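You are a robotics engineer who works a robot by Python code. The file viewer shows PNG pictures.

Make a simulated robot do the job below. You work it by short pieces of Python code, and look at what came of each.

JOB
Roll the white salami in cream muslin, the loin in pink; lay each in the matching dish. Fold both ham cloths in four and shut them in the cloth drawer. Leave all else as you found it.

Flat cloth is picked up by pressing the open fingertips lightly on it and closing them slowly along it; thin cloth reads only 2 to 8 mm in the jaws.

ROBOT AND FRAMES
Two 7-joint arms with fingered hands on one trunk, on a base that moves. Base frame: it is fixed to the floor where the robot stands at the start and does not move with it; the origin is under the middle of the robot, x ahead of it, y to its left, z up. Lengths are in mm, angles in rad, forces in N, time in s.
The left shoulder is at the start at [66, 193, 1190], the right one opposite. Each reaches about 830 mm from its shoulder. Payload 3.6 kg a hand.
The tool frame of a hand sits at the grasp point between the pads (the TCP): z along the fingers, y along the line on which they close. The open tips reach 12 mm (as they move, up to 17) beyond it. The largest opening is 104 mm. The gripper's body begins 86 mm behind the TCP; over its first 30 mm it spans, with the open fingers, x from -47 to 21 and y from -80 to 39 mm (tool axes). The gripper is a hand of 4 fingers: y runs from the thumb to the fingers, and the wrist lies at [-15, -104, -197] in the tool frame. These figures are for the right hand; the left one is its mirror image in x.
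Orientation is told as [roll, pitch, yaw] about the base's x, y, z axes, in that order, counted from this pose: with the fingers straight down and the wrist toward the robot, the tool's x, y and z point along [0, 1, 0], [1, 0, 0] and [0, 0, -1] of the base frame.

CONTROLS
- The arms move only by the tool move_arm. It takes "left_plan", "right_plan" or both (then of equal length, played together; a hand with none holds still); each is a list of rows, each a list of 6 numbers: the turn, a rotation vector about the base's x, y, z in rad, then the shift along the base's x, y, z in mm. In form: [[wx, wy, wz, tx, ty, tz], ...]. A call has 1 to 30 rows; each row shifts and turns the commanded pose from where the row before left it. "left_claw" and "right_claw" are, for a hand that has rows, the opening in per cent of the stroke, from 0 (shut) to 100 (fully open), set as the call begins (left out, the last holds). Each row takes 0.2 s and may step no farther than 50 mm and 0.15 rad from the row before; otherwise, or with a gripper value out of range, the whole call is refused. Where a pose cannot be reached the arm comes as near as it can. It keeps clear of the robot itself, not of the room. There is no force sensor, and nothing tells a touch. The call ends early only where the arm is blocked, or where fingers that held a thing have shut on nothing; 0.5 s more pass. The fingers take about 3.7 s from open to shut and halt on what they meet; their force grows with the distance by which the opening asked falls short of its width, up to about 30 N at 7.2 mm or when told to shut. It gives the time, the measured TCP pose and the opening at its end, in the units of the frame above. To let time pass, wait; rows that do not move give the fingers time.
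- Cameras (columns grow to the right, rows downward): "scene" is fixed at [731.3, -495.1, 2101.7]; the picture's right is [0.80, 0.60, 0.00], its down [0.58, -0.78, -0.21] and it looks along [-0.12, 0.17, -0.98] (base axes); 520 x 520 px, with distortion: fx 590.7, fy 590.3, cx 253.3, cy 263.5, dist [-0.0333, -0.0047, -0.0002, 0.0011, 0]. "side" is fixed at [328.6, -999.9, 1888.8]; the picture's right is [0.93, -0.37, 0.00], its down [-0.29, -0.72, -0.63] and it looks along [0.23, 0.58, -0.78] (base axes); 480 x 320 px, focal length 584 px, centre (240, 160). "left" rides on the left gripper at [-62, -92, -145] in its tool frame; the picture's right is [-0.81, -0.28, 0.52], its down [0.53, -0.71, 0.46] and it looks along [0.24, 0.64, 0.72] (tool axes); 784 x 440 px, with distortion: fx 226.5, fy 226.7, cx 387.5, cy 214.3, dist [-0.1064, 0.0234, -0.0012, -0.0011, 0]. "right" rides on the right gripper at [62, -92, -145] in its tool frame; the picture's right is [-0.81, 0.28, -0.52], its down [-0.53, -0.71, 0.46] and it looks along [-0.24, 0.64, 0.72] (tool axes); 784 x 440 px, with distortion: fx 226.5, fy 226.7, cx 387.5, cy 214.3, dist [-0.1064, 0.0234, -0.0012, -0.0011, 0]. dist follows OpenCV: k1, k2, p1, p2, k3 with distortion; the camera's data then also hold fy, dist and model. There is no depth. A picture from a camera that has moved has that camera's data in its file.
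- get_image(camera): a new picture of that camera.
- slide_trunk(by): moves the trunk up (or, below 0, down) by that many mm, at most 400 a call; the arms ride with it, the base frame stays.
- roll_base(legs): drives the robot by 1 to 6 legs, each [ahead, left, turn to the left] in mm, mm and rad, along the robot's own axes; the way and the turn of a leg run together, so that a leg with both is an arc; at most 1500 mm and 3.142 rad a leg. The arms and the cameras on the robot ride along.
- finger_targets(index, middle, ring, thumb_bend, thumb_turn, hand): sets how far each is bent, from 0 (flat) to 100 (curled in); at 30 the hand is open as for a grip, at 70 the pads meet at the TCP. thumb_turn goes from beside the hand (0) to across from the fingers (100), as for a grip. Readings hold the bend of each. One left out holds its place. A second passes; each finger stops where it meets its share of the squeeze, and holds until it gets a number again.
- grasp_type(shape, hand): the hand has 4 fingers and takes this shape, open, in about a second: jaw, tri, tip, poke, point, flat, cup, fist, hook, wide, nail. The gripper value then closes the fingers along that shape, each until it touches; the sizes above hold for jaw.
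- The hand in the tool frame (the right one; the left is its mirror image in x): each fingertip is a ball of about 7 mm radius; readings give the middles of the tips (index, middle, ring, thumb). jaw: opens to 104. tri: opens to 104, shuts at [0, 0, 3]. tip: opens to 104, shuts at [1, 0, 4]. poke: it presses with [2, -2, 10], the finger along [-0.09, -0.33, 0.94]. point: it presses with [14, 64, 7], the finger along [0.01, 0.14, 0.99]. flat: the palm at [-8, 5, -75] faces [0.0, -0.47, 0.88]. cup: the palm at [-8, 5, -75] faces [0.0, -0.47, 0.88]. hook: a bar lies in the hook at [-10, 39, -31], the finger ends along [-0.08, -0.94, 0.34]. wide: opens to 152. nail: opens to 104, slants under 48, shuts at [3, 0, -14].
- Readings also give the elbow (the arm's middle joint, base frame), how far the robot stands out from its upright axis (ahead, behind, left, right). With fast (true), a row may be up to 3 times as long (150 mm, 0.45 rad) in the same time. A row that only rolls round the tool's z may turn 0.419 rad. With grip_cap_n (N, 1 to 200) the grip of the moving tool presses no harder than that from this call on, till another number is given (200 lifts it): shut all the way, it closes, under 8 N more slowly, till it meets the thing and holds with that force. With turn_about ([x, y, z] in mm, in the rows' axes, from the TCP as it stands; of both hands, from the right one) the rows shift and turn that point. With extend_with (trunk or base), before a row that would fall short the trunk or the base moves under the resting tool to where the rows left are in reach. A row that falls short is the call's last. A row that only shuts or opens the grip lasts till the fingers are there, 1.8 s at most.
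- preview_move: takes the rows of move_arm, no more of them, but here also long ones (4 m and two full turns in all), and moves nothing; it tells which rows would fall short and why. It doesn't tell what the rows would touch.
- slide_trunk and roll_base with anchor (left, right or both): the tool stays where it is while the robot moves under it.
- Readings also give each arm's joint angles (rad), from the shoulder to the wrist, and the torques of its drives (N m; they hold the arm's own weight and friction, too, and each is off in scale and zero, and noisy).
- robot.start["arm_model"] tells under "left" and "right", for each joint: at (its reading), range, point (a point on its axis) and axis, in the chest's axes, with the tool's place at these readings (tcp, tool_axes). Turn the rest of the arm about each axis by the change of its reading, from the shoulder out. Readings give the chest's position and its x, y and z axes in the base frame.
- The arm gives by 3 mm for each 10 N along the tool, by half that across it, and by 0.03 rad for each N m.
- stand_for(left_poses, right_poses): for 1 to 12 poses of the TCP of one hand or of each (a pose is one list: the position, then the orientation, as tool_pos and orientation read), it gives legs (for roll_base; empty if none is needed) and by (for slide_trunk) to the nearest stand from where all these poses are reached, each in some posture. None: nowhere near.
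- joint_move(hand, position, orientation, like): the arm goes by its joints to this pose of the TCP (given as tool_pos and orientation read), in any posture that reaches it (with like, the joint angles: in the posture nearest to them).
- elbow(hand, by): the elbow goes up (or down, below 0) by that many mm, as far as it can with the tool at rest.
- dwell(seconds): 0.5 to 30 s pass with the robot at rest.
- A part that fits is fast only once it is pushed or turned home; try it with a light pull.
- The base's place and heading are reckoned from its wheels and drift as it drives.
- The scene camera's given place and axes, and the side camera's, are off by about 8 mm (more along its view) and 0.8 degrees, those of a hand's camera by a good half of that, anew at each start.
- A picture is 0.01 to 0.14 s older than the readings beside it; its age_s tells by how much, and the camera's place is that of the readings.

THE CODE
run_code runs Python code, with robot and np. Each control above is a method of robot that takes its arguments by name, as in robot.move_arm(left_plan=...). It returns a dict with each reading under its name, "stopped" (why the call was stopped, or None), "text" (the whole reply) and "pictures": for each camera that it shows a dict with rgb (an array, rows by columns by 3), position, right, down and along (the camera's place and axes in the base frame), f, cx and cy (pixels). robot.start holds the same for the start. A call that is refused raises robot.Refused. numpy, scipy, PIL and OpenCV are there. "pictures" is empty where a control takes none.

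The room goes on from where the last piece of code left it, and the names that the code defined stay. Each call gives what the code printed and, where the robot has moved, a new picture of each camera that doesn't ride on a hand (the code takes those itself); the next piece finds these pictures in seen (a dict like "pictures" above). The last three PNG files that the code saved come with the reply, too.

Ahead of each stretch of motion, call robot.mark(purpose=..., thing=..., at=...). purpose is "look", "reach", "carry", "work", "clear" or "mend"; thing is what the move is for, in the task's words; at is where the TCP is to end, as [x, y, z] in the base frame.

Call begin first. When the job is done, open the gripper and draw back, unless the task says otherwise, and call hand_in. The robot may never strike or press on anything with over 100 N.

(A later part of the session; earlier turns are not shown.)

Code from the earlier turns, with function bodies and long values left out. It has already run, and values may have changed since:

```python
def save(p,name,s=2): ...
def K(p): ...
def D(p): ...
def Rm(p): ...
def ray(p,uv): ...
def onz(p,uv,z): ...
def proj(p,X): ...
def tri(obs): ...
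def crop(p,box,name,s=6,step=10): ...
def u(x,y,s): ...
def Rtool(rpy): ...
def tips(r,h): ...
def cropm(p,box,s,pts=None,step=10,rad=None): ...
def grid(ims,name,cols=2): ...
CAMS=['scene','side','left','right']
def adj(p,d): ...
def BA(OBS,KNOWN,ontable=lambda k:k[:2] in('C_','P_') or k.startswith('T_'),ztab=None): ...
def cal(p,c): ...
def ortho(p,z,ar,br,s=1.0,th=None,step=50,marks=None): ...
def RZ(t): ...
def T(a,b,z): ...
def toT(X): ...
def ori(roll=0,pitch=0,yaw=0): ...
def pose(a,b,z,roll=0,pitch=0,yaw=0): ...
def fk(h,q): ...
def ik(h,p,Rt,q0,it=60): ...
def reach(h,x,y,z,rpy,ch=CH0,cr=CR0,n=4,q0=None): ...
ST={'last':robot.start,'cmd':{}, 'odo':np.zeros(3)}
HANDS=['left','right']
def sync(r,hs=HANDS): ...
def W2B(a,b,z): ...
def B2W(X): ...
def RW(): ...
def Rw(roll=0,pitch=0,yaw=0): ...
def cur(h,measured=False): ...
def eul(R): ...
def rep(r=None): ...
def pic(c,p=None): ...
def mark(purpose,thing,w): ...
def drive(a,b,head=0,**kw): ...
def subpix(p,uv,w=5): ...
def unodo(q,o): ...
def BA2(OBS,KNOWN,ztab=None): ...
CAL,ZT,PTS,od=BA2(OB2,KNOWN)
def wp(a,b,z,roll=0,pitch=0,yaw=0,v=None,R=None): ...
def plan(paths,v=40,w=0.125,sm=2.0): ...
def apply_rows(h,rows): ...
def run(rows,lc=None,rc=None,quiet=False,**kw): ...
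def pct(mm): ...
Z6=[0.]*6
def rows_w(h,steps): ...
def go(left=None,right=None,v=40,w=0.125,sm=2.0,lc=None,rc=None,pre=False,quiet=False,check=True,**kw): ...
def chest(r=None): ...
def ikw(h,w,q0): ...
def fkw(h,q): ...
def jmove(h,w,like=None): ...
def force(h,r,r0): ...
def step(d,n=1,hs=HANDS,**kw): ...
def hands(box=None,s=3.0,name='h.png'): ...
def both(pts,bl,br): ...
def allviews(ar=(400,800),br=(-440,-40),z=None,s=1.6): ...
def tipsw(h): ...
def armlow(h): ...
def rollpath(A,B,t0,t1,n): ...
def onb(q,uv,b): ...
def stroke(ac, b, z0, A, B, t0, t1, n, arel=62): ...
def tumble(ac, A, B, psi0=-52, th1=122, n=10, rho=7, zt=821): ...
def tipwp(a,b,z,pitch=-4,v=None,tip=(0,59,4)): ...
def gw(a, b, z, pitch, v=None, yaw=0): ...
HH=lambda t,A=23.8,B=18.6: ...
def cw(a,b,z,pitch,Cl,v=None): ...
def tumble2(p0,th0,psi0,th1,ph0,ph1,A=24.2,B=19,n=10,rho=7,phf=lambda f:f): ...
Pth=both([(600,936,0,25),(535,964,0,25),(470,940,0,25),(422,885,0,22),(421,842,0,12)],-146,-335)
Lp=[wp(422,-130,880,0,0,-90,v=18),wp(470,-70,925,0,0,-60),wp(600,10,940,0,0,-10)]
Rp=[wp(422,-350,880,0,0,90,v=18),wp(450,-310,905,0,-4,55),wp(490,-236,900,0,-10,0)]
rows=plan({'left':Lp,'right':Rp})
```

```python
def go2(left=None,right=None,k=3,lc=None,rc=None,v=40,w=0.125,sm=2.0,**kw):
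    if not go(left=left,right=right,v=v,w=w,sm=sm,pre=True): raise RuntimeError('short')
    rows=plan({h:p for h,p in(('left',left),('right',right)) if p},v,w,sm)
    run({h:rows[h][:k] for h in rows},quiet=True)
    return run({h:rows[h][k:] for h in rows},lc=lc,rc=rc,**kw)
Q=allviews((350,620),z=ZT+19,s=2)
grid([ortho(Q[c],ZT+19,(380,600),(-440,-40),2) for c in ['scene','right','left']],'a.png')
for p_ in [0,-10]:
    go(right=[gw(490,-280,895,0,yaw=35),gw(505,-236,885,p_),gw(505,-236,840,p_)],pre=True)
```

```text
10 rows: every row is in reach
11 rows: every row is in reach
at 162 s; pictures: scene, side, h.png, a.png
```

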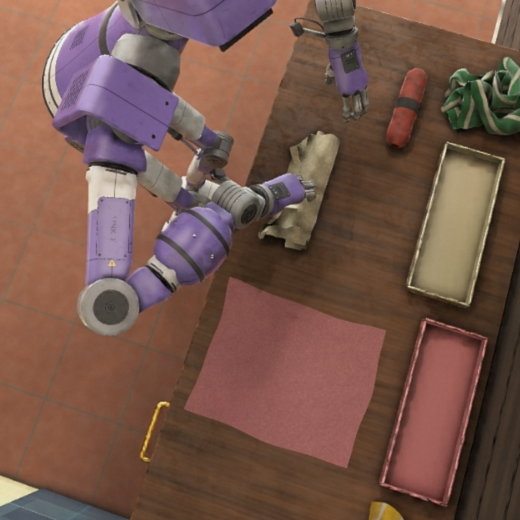

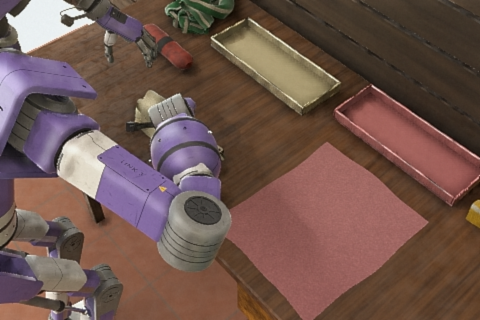

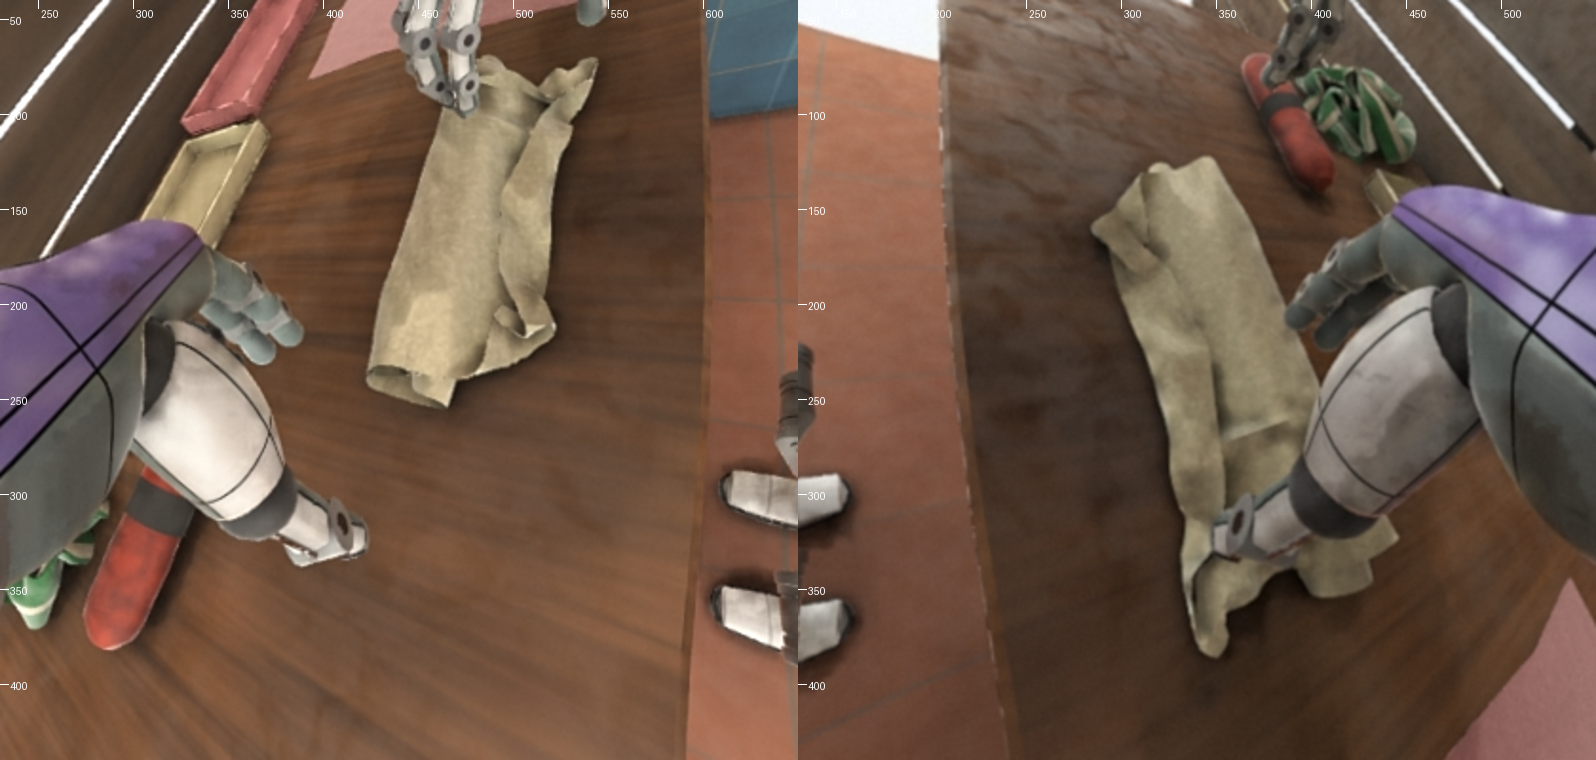

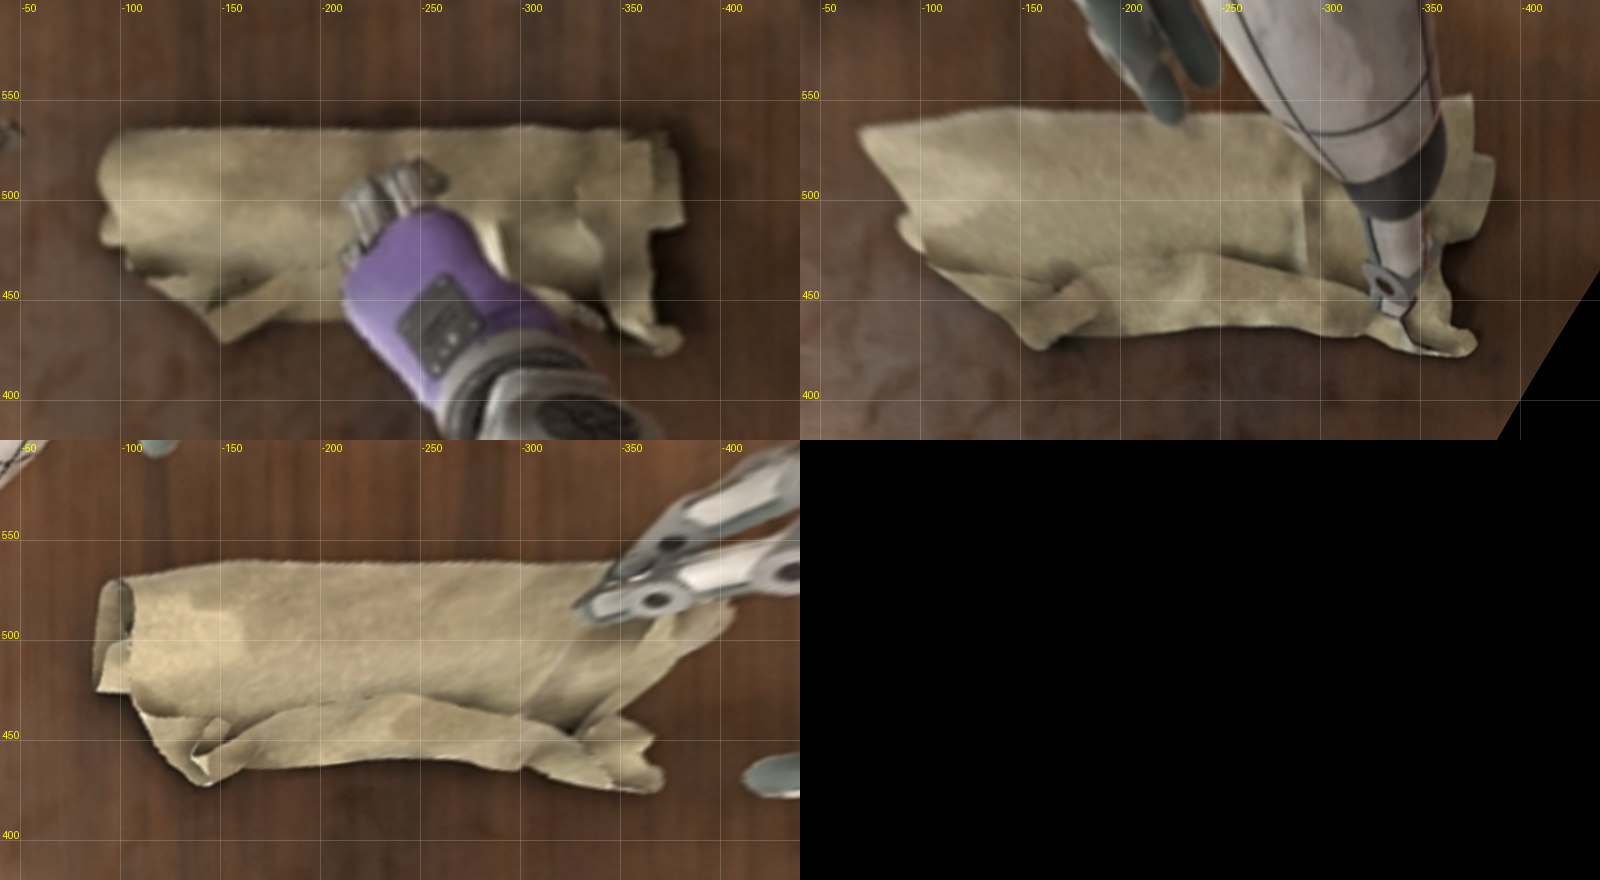

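```python
mark('reach','rolled white salami',(510,-236,843))
r0=go(left=[wp(560,-10,935,0,0,-25),wp(600,10,940,0,0,-10),wp(600,10,940,0,0,-10)],right=[gw(492,-280,895,0,yaw=35),gw(510,-236,888,0),gw(510,-236,839,0,v=14)],rc=66)
r=run({'right':[Z6]*5},rc=0,grip_cap_n=22);print(tipsw('right'),force('right',r,r0))
Q={c:pic(c) for c in HANDS};save(Q['right'],'right.png',1.6)
Cp=[gw(515,-236,880,0,v=15),gw(600,-228,935,-10),gw(868,-206,925,-25),gw(866,-206,890,-25,v=15),gw(828,-206,850,-18,v=12)]
go(right=Cp,pre=True)
go(right=Cp[:2]+[gw(840,-206,925,-25),gw(840,-206,890,-25,v=15),gw(812,-206,850,-18,v=12)],pre=True)
```

```text
left [600.1  10.  939.8] [  0.1   0.1 -10.1] err [ 0.1  0.  -0.2] [ 0.1  0.1 -0.1] open 80.7 bend [39.0, 39.0, 39.0, 40.0, 99.0] elbow [ 349.  289. 1135.]
right [ 510.  -236.1  842.2] [-0.3 -0.1 -0.1] err [-0.  -0.1 -0.3] [-0.3 -0.1 -0.1] open 67.8 bend [44.0, 44.0, 44.0, 44.0, 99.0] elbow [ 354. -533. 1015.]
t 165.7 base [ 105.9 -154.8] -0.2 chest [ 153.9 -156.  1199.4] tilt 24.8
left [600.   10.2 939.7] [  0.1   0.1 -10.1] err [-0.   0.2 -0.3] [ 0.1  0.1 -0.1] open 80.7 bend [39.0, 39.0, 39.0, 40.0, 99.0] elbow [ 349.  289. 1135.]
right [ 509.6 -236.2  843. ] [-0.3  0.   0. ] err [-0.4 -0.2  0.5] [-0.3 -0.   0. ] open 45.9 bend [61.0, 62.0, 62.0, 44.0, 99.0] elbow [ 353. -534. 1015.]
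t 169.3 base [ 105.8 -154.9] -0.2 chest [ 153.8 -156.1 1199.4] tilt 24.8
[[ 527.7 -230.2  839.4]
 [ 527.5 -247.6  838.7]
 [ 526.5 -264.1  841.5]
 [ 462.6 -235.6  840.6]] [ 0.1 -0.6  1.8]
21 rows: every row is in reach
20 rows: every row is in reach
at 169 s; pictures: scene, side, right.png
```

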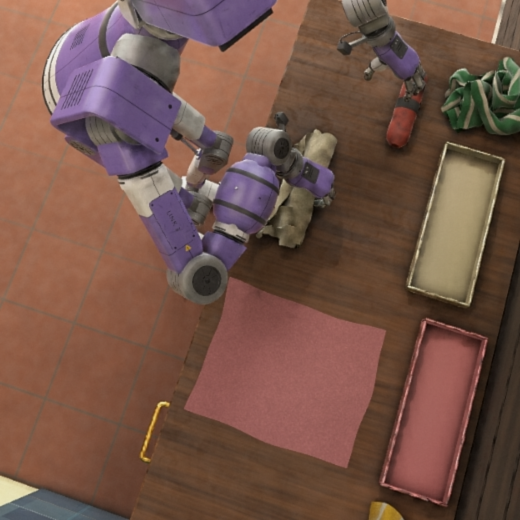

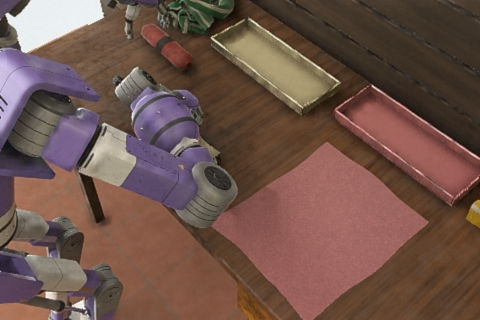

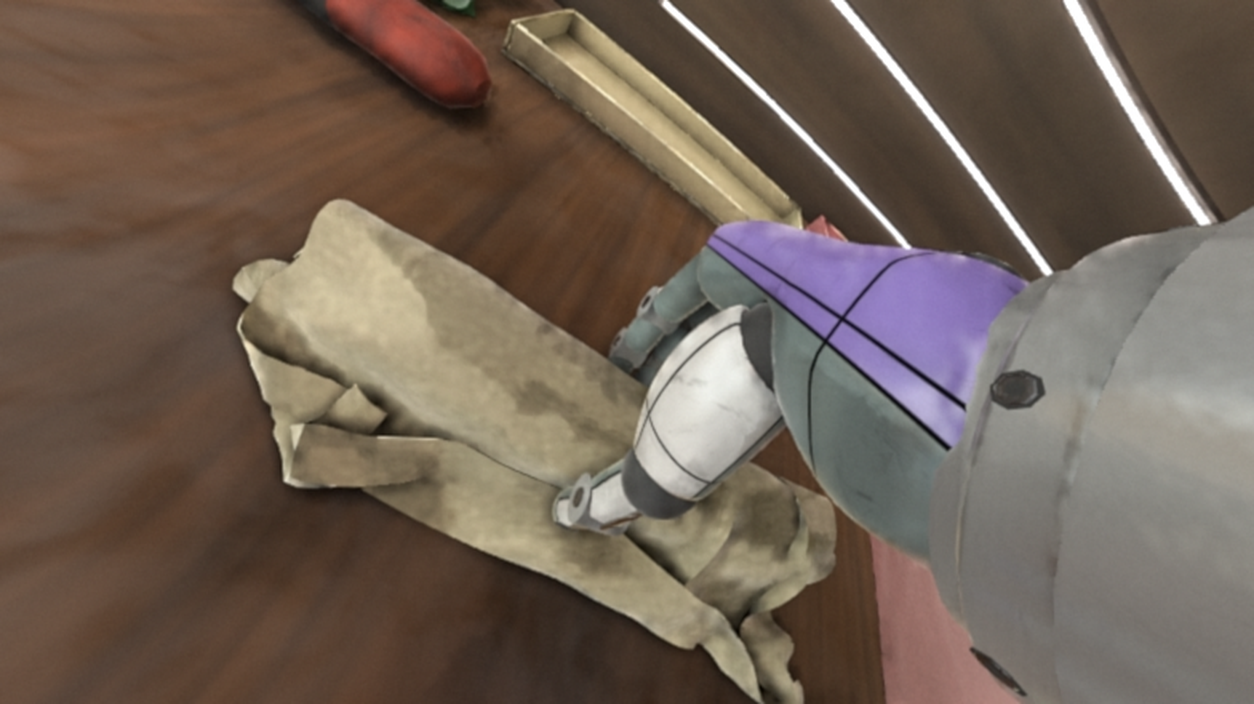

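```python
def cg(a,b,z,pitch,v=None,yaw=0,off=-15):
    R=Rw(0,pitch,yaw);return (np.array([a,b,z],float)-R@np.array([0,off,3.5]),R,v)
mark('carry','rolled white salami',(846,-209,850))
Cp=[cg(500,-236,885,0,v=14),cg(600,-228,935,-8,v=32),cg(850,-209,930,-22,v=32)]
if go(right=Cp+[cg(850,-209,885,-22,v=15),cg(822,-209,846,-16,v=12)],pre=True):
    r=go(right=Cp);print(tipsw('right'))
Q={c:pic(c) for c in CAMS}
save(Q['right'],'right.png',1.6);save(Q['left'],'left.png',1.8)
cropm(Q['side'],(200,0,380,140),7,step=20).save('a.png')
```

```text
24 rows: every row is in reach
left [600.3  10.  939.6] [  0.1   0.1 -10.1] err [ 0.3 -0.  -0.4] [ 0.1  0.1 -0.1] open 80.7 bend [39.0, 39.0, 39.0, 40.0, 99.0] elbow [ 349.  289. 1135.]
right [ 862.3 -208.9  938.8] [ -0.1 -21.8  -0.1] err [-0.3  0.1 -0.1] [-0.1  0.2 -0.1] open 45.1 bend [61.0, 62.0, 62.0, 45.0, 98.0] elbow [ 461. -398. 1082.]
t 173.2 base [ 105.8 -154.9] -0.2 chest [ 154.1 -156.1 1199.7] tilt 24.8
[[ 880.4 -203.9  941. ]
 [ 880.5 -220.4  941.4]
 [ 878.5 -236.9  943.6]
 [ 819.  -206.8  918.5]]
at 174 s; pictures: scene, side, right.png, left.png, a.png
```

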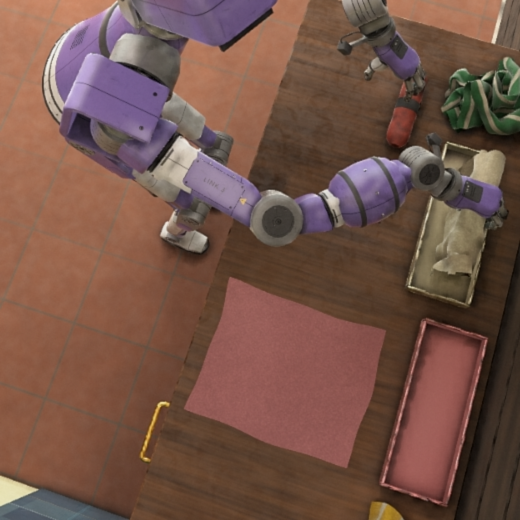

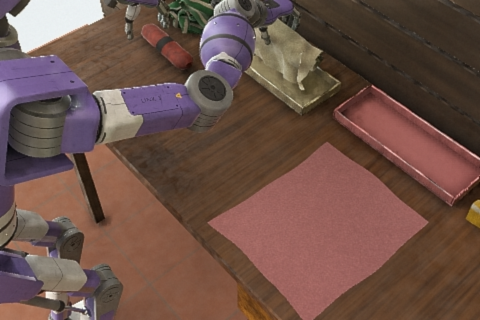

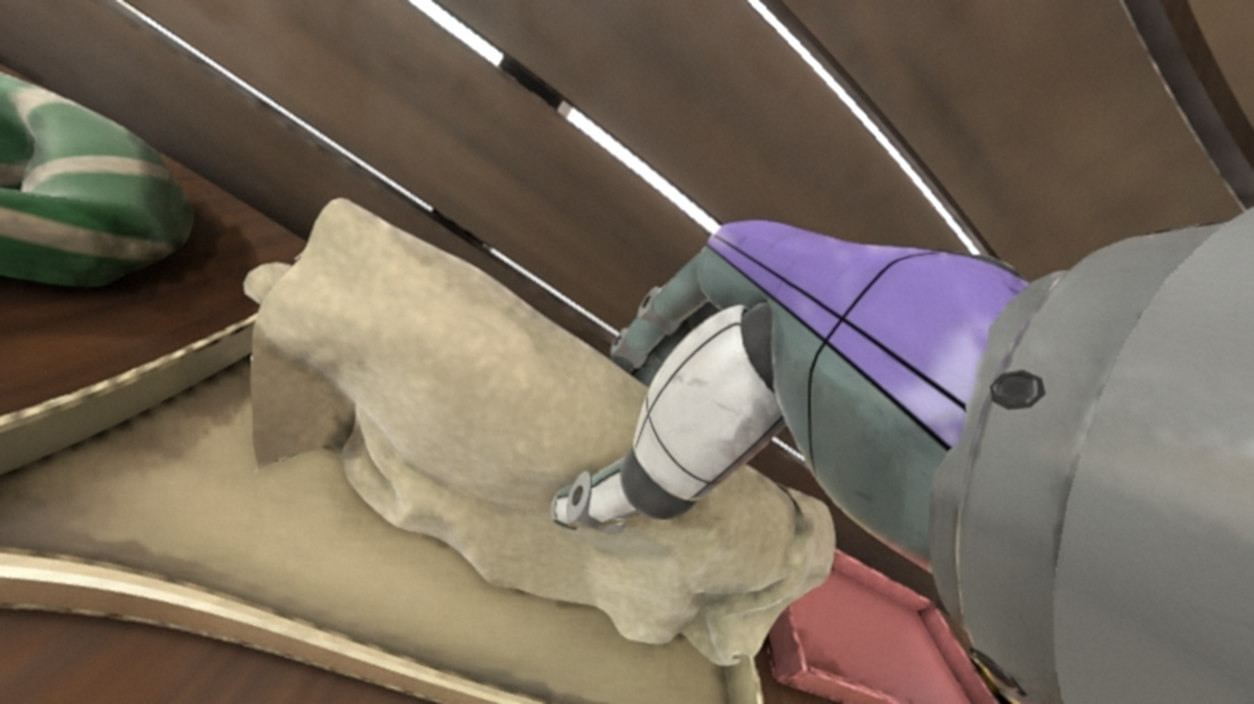

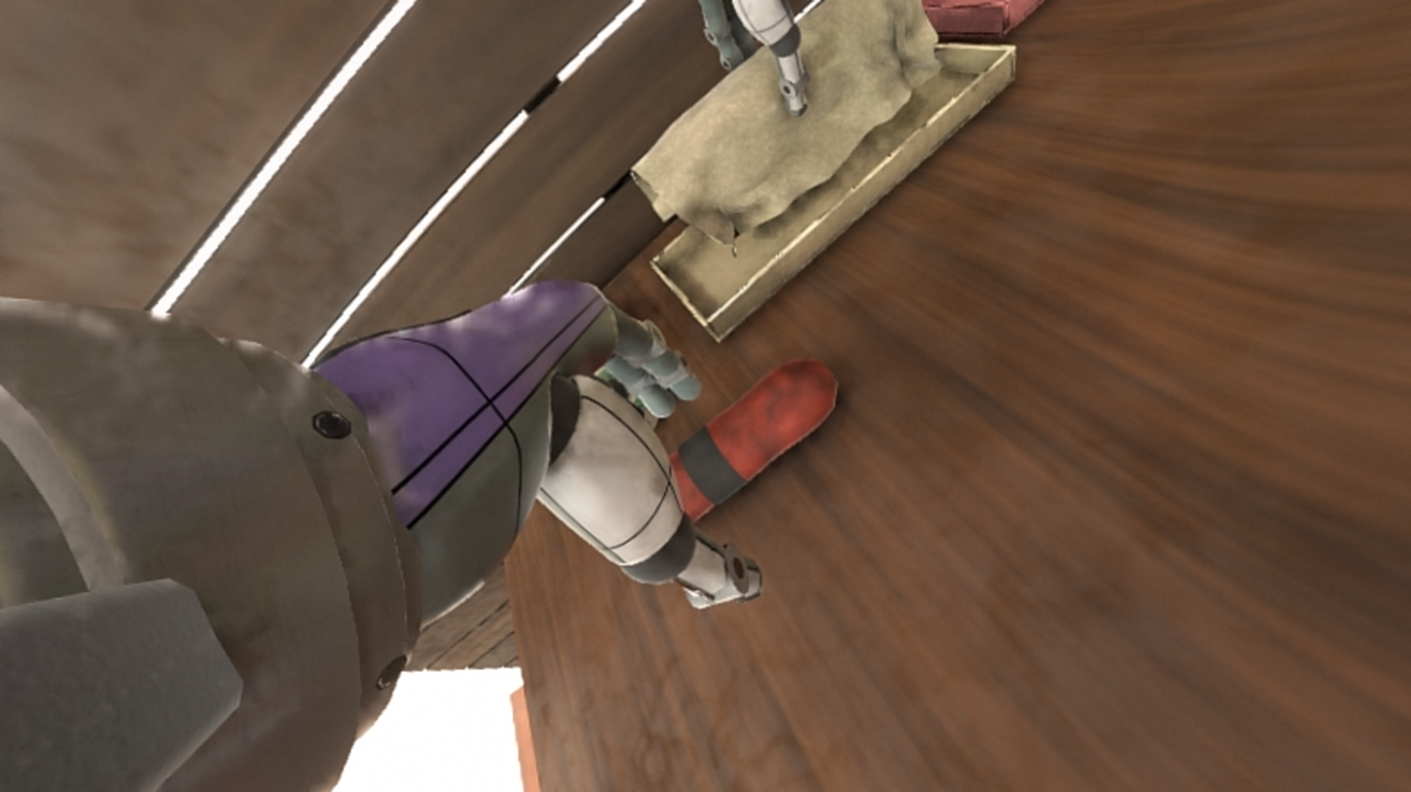

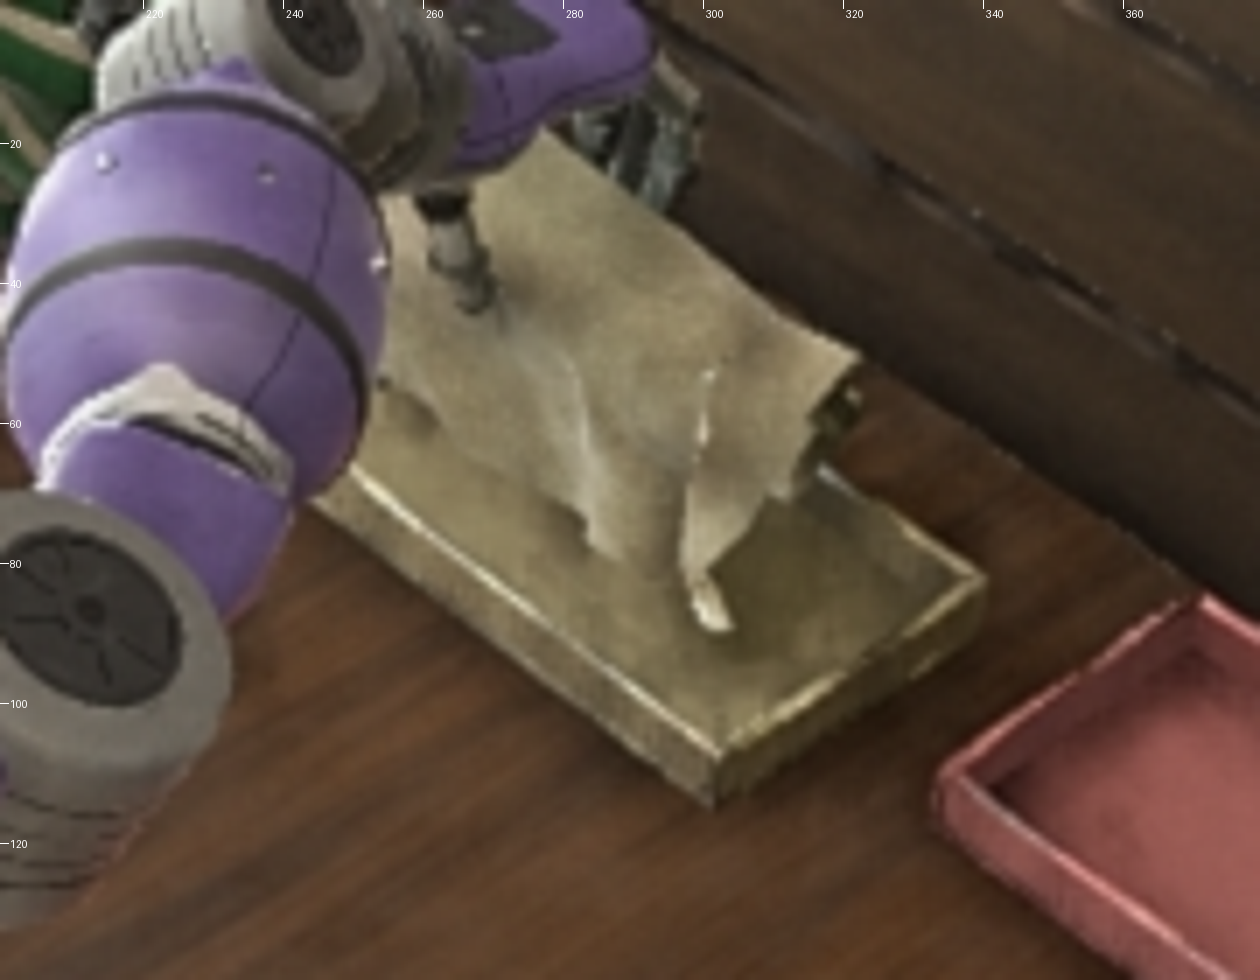

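```python
for pe,a1 in [(-10,878),(-14,878),(-14,868),(-18,868)]:
    Cp=[cg(a1,-209,915,-24,v=15),cg(a1-3,-209,895,-24,v=12),cg(843,-209,862,pe-3,v=12),cg(834,-209,846,pe,v=7)]
    if go(right=Cp,pre=True): break
print(pe,a1)
r0=ST['last']
r=go(right=Cp);print(tipsw('right'))
Q={c:pic(c) for c in CAMS}
save(Q['right'],'right.png',1.6)
grid([cropm(Q['side'],(200,0,380,140),4.5,step=20),cropm(Q['left'],(330,0,600,200),3,step=50)],'a.png')
```

```text
13 rows: every row is in reach
-10 878
left [600.1  10.3 939.6] [  0.1   0.1 -10.1] err [ 0.1  0.3 -0.4] [ 0.1  0.1 -0.1] open 80.7 bend [39.0, 39.0, 39.0, 40.0, 99.0] elbow [ 349.  289. 1135.]
right [ 847.9 -209.2  853.3] [ -0.2 -10.1   0. ] err [-0.2 -0.2  1.2] [-0.2 -0.1 -0. ] open 45.1 bend [61.0, 62.0, 63.0, 45.0, 98.0] elbow [ 461. -364. 1071.]
t 181.3 base [ 105.9 -154.8] -0.2 chest [ 154. -156. 1199.] tilt 24.8
[[ 866.1 -204.1  851.7]
 [ 866.3 -220.6  852.1]
 [ 864.9 -237.1  854.8]
 [ 801.4 -207.1  842.2]]
at 182 s; pictures: scene, side, right.png, a.png
```

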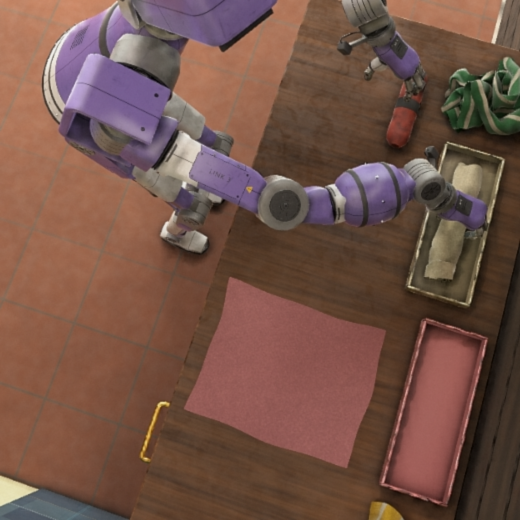

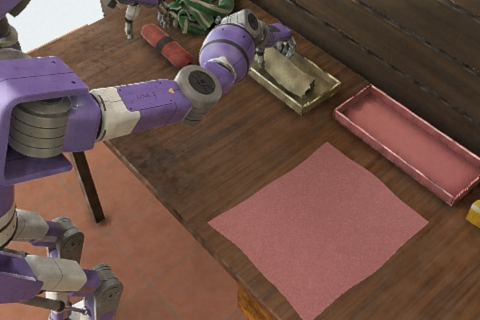

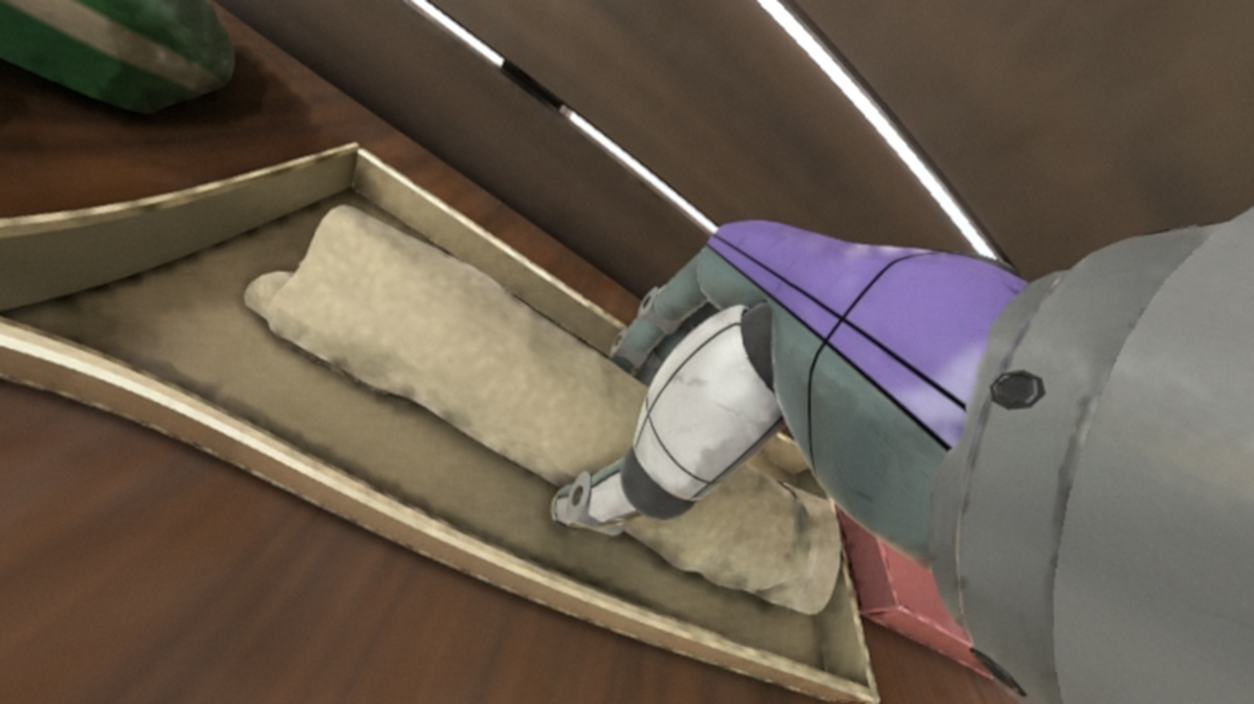

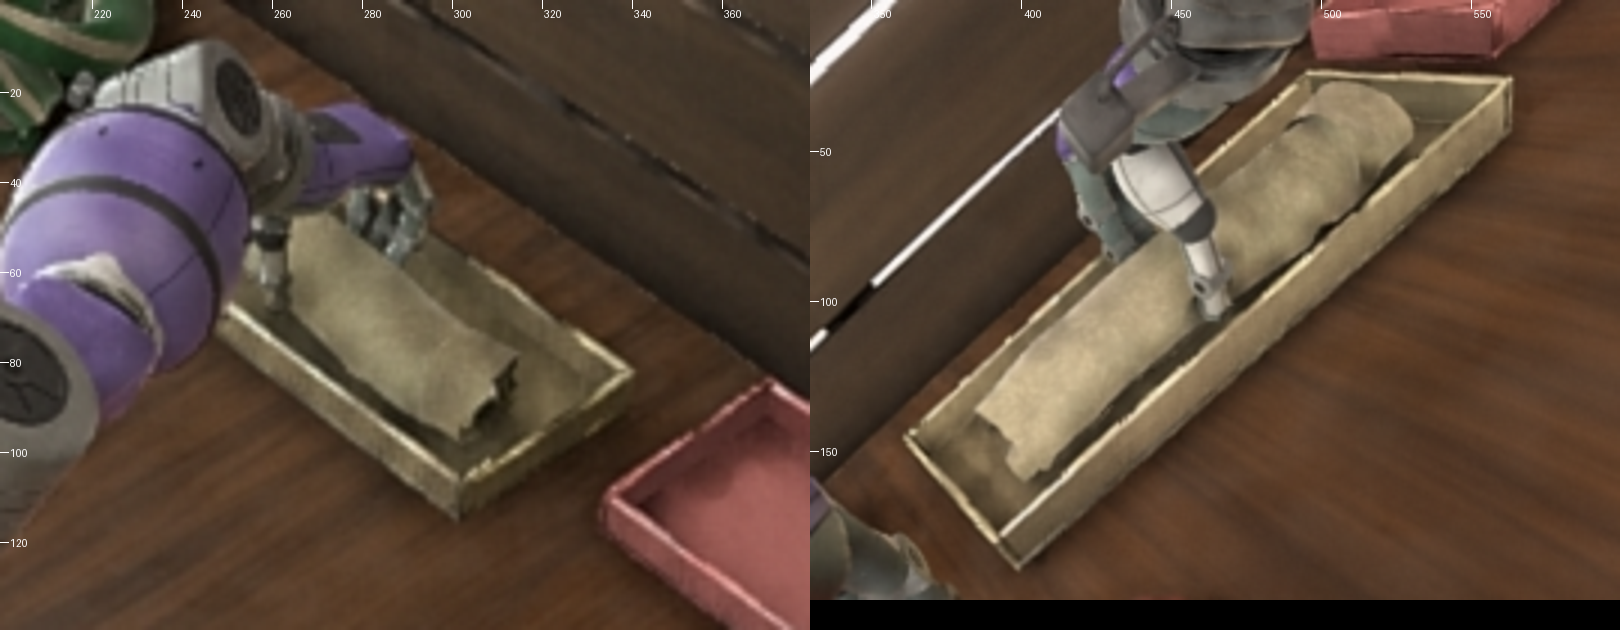

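```python
mark('clear','rolled white salami',(430,-300,920))
r=run({'right':[Z6]*4},rc=80,quiet=True)
mark('reach','loin',(657,24,843))
Rp=[wp(846,-209,905,0,-12,0,v=20),wp(640,-260,925,0,-4,45),wp(425,-296,905,0,0.7,90),wp(425,-296,905,0,0.7,90)]
Lp=[wp(610,12,936,0,0,-8),wp(650,22,915,0,0,-2),wp(657,24,885,0,0,-1.5),wp(657,24,843,0,0,-1.5,v=16)]
r=go2(left=Lp,right=Rp,k=5,rc=41)
print(r['right_joint angles'])
Q={c:pic(c) for c in CAMS}
grid([ortho(Q['scene'],ZT+22,(740,940),(-420,0),2.5),cropm(Q['side'],(200,0,380,140),5,step=20)],'a.png');save(Q['left'],'left.png',1.6)
```

```text
20 rows: every row is in reach
left [657.3  24.5 841.9] [ 0.2 -0.2 -1.6] err [ 0.3  0.5 -1.1] [ 0.2 -0.2 -0.1] open 80.7 bend [39.0, 39.0, 39.0, 40.0, 99.0] elbow [ 371.  260. 1095.]
right [ 424.  -296.   904.1] [-0.1  0.6 89.8] err [-1.  -0.  -0.9] [ 0.1 -0.1 -0.2] open 42.4 bend [54.0, 53.0, 53.0, 54.0, 100.0] elbow [ 277. -637. 1130.]
t 188.2 base [ 105.8 -154.9] -0.2 chest [ 153.7 -156.  1200.1] tilt 24.7
[1.431, 1.257, -1.265, 2.351, 1.607, -0.962, -0.616]
at 188 s; pictures: scene, side, left.png
```

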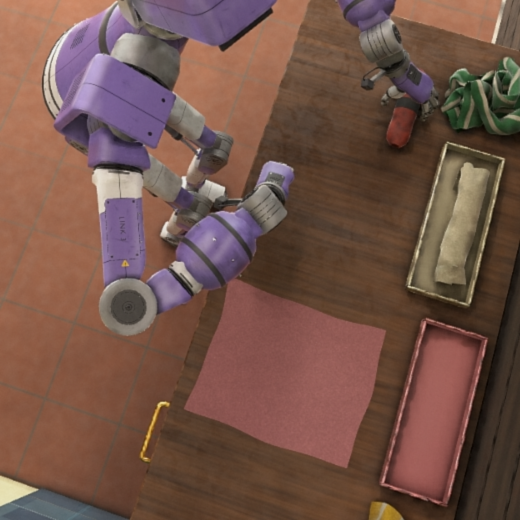

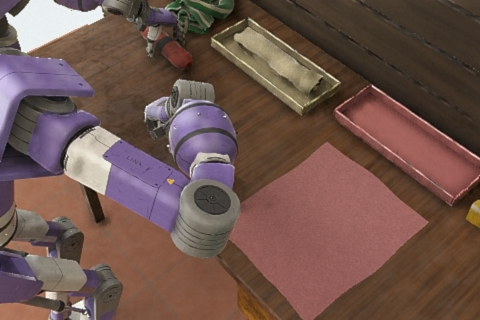

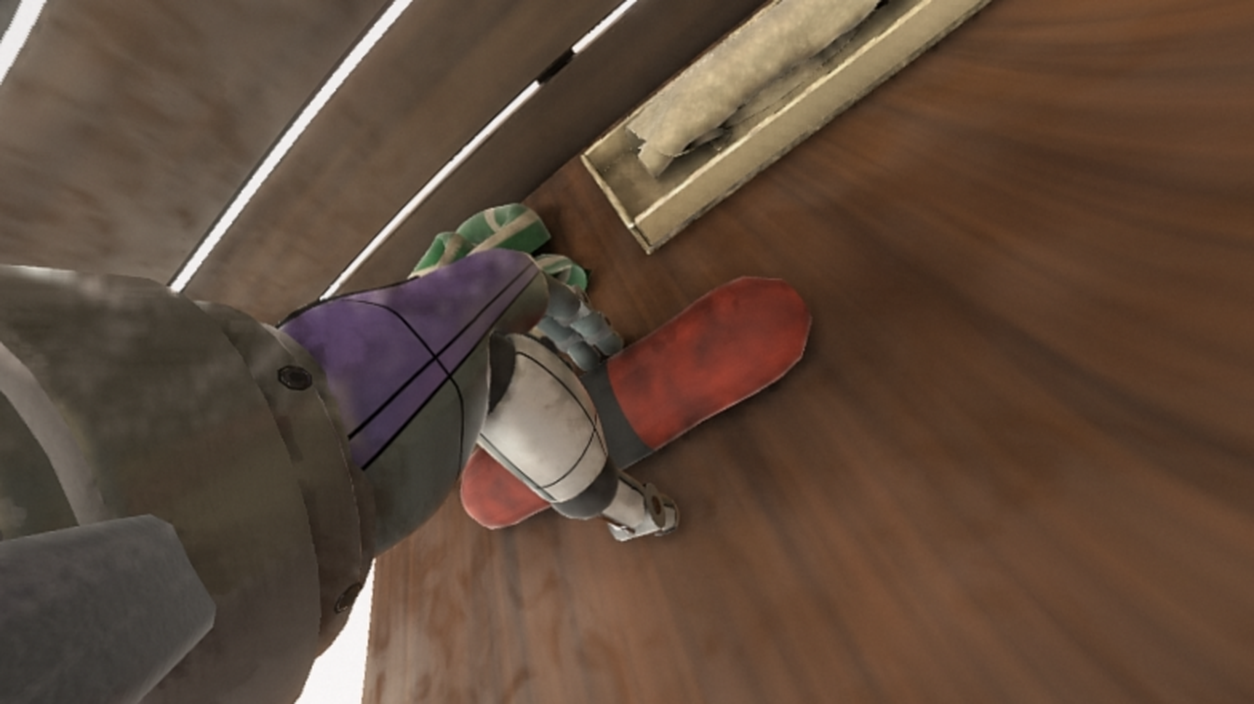

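```python
grid([ortho(Q['scene'],ZT+22,(740,940),(-420,0),3.5),cropm(Q['left'],(350,0,630,170),5,step=50)],'b.png',1)
cropm(Q['side'],(200,0,360,130),8,step=20).save('c.png')
r=run({'left':[Z6]*6},lc=0,grip_cap_n=22);print(tipsw('left'))
```

```text
left [657.   24.7 841.8] [ 0.1 -0.2 -1.6] err [ 0.   0.7 -1.2] [ 0.1 -0.2 -0.1] open 46.4 bend [49.0, 49.0, 49.0, 55.0, 100.0] elbow [ 370.  260. 1095.]
right [ 424.2 -296.1  904.2] [-0.2  0.6 89.8] err [-0.8 -0.1 -0.8] [ 0.1 -0.2 -0.2] open 42.4 bend [54.0, 53.0, 53.0, 54.0, 100.0] elbow [ 277. -637. 1130.]
t 191.4 base [ 105.8 -154.9] -0.2 chest [ 153.7 -156.  1200.1] tilt 24.7
[[691.6  17.3 837.2]
 [692.3  35.2 838. ]
 [692.3  51.6 842.1]
 [629.8  25.1 839. ]]
at 191 s; pictures: scene, side, b.png, c.png
```

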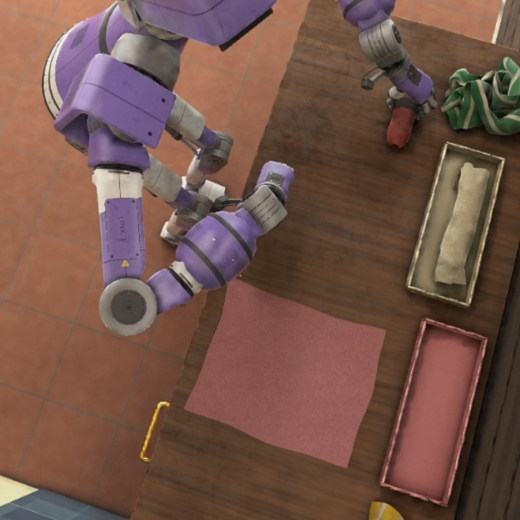

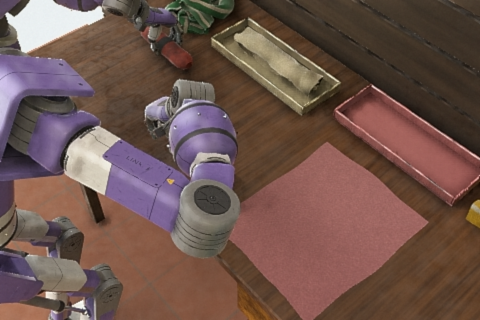

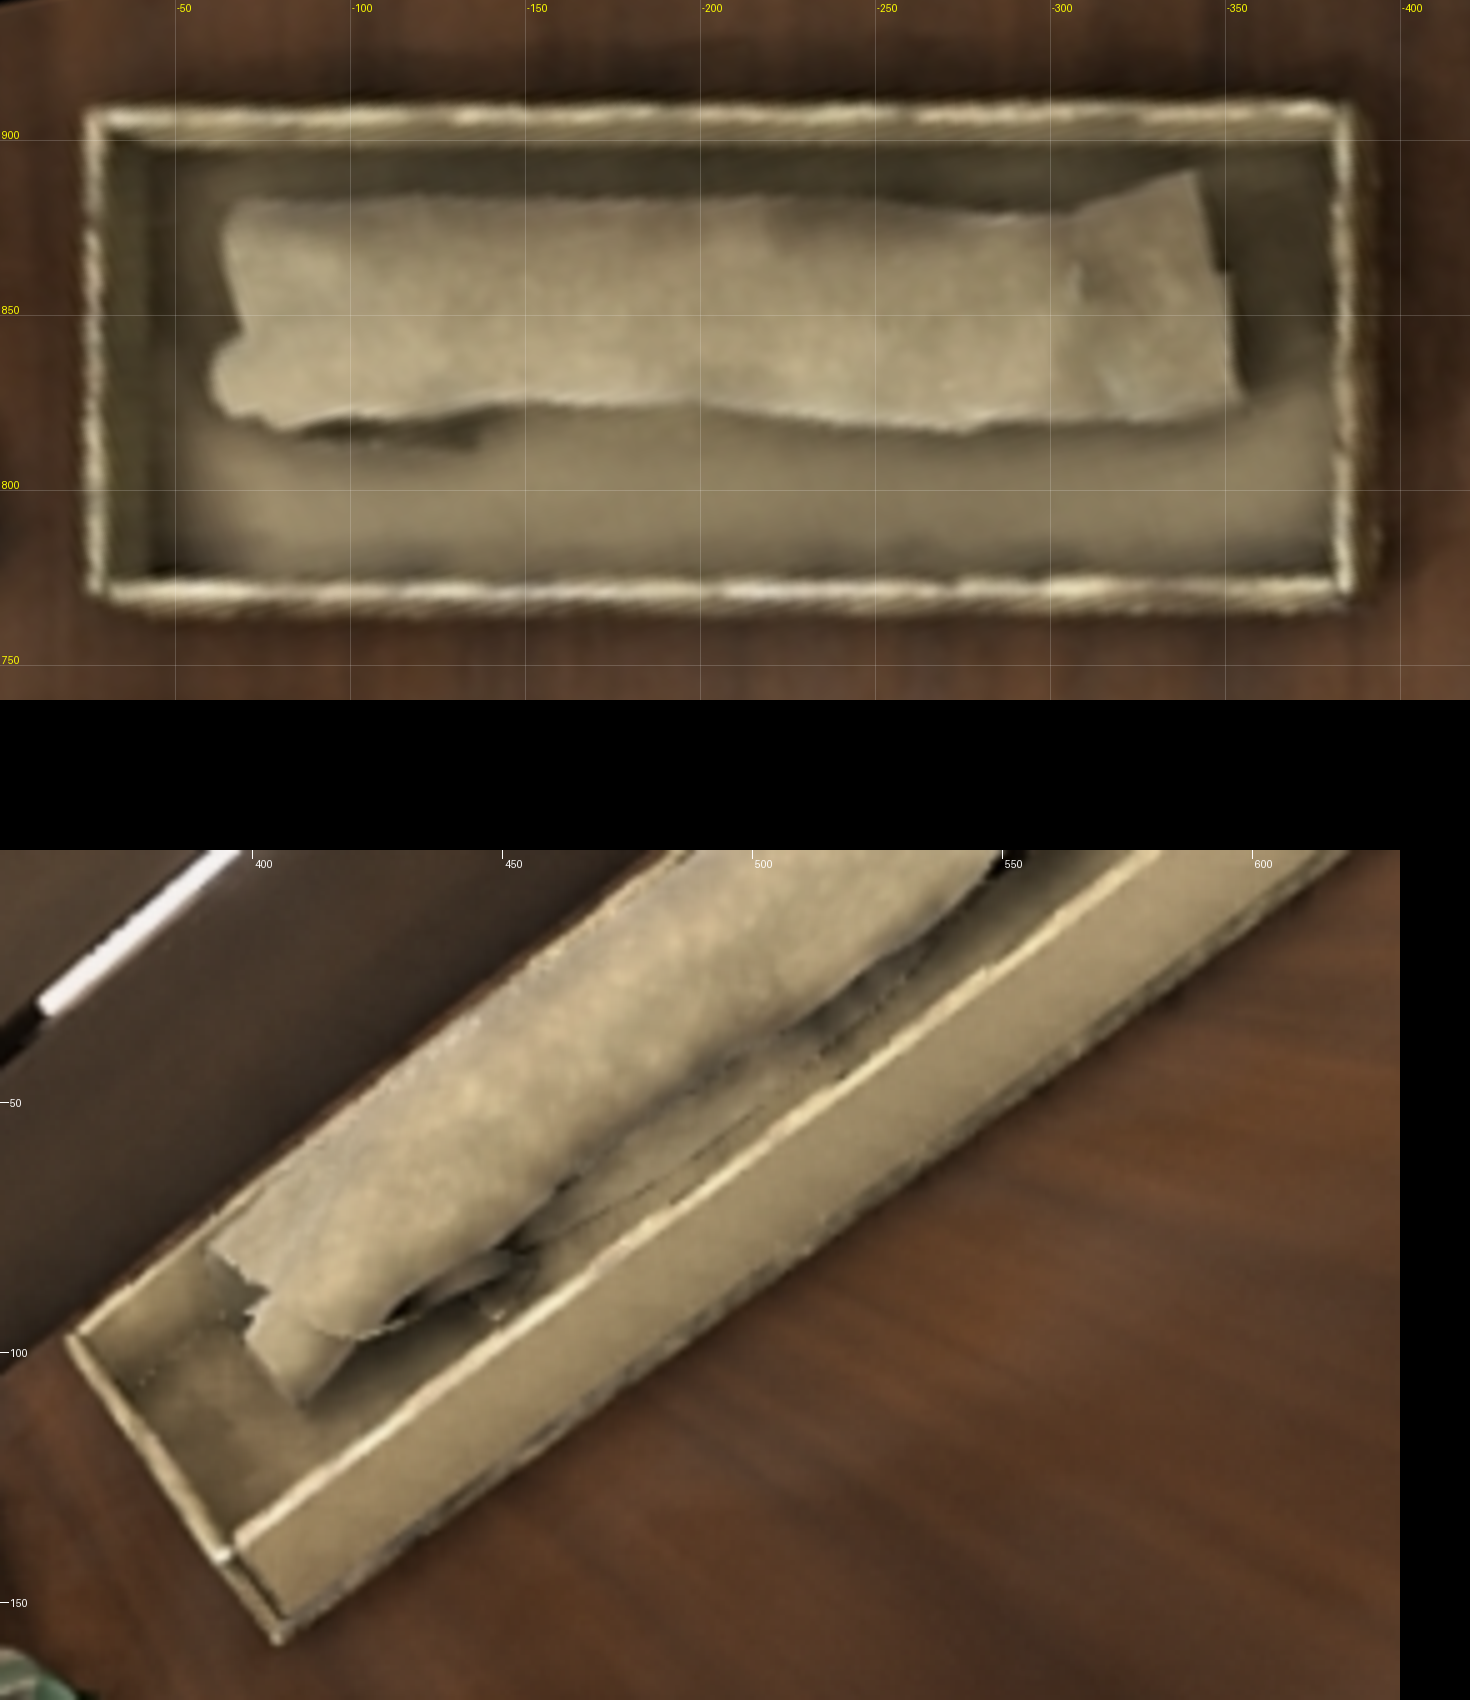

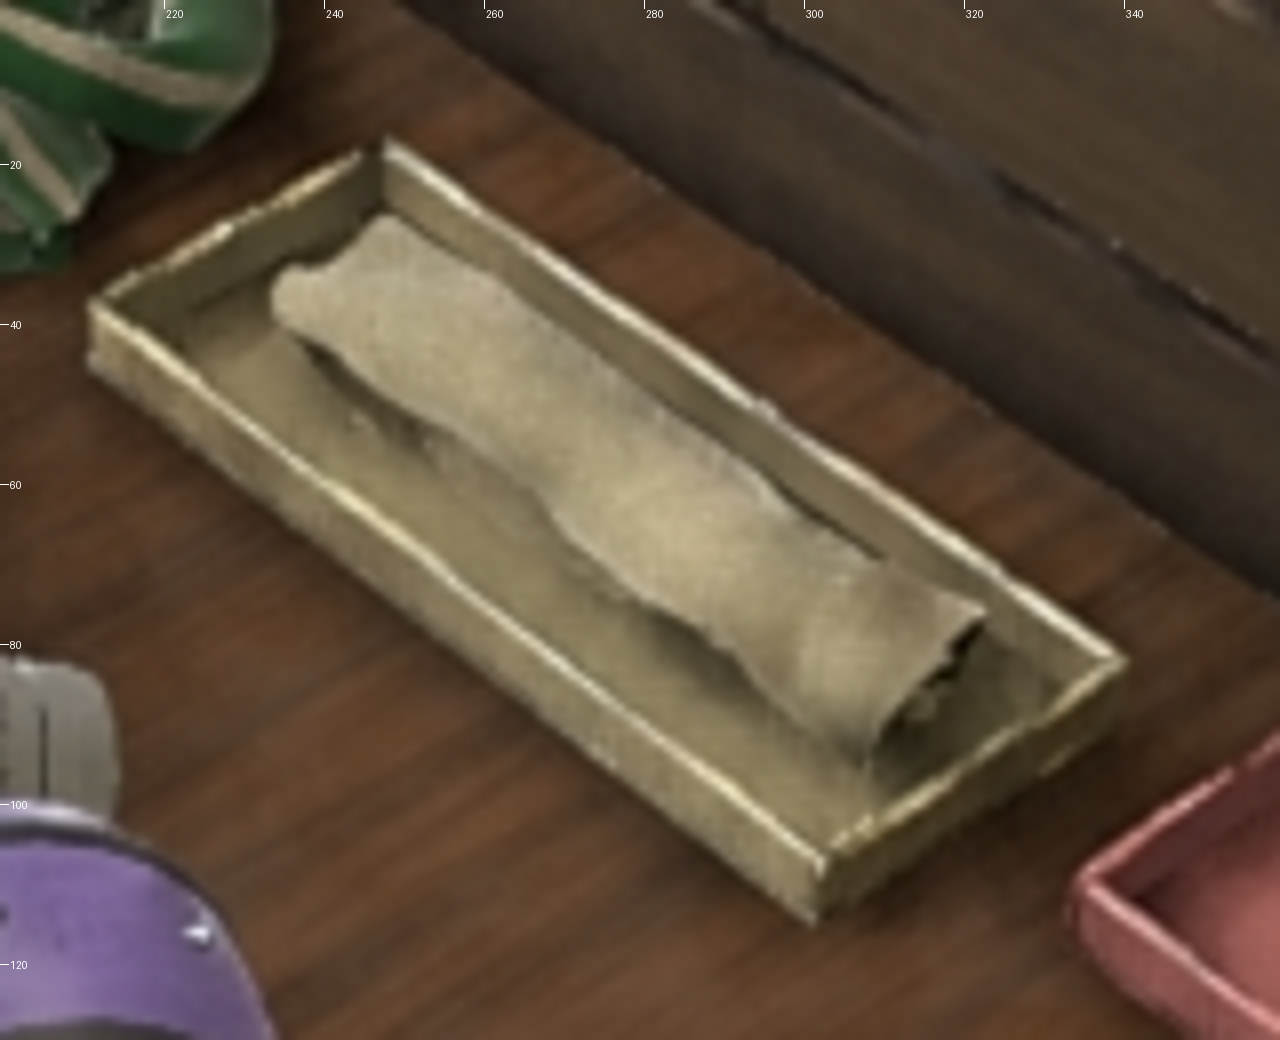

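```python
mark('carry','loin',(590,-645,843))
r=go(left=[wp(655,22,875,0,0,-1.5,v=16),wp(577,-198,885,0,0,0)],right=[wp(450,-310,905,0,0.7,90),wp(690,-375,900,-8,0.7,85)],quiet=True)
r=drive(120,-600,0)
print(r['stands out'])
Q={c:pic(c) for c in CAMS}
grid([ortho(Q[c],ZT,(340,1000),(-1000,-400),1.2) for c in ['scene','right','left']],'a.png')
save(Q['right'],'right.png',1.6)
```

```text
left [ 596.7 -639.5  884.5] [ 0.1 -0.1  0.7] err [0. 0. 0.] [0. 0. 0.] open 46.2 bend [49.0, 49.0, 49.0, 55.0, 100.0] elbow [ 465. -339. 1067.]
right [ 712.1 -814.9  899.5] [-8.1  0.5 86.1] err [0. 0. 0.] [0. 0. 0.] open 42.4 bend [54.0, 53.0, 53.0, 54.0, 100.0] elbow [  416. -1003.  1110.]
t 198.8 base [ 124.6 -609.6] 0.9 chest [ 172.9 -605.9 1199.8] tilt 24.6
[620.0, 260.0, 320.0, 470.0]
at 199 s; pictures: scene, side, a.png, right.png
```

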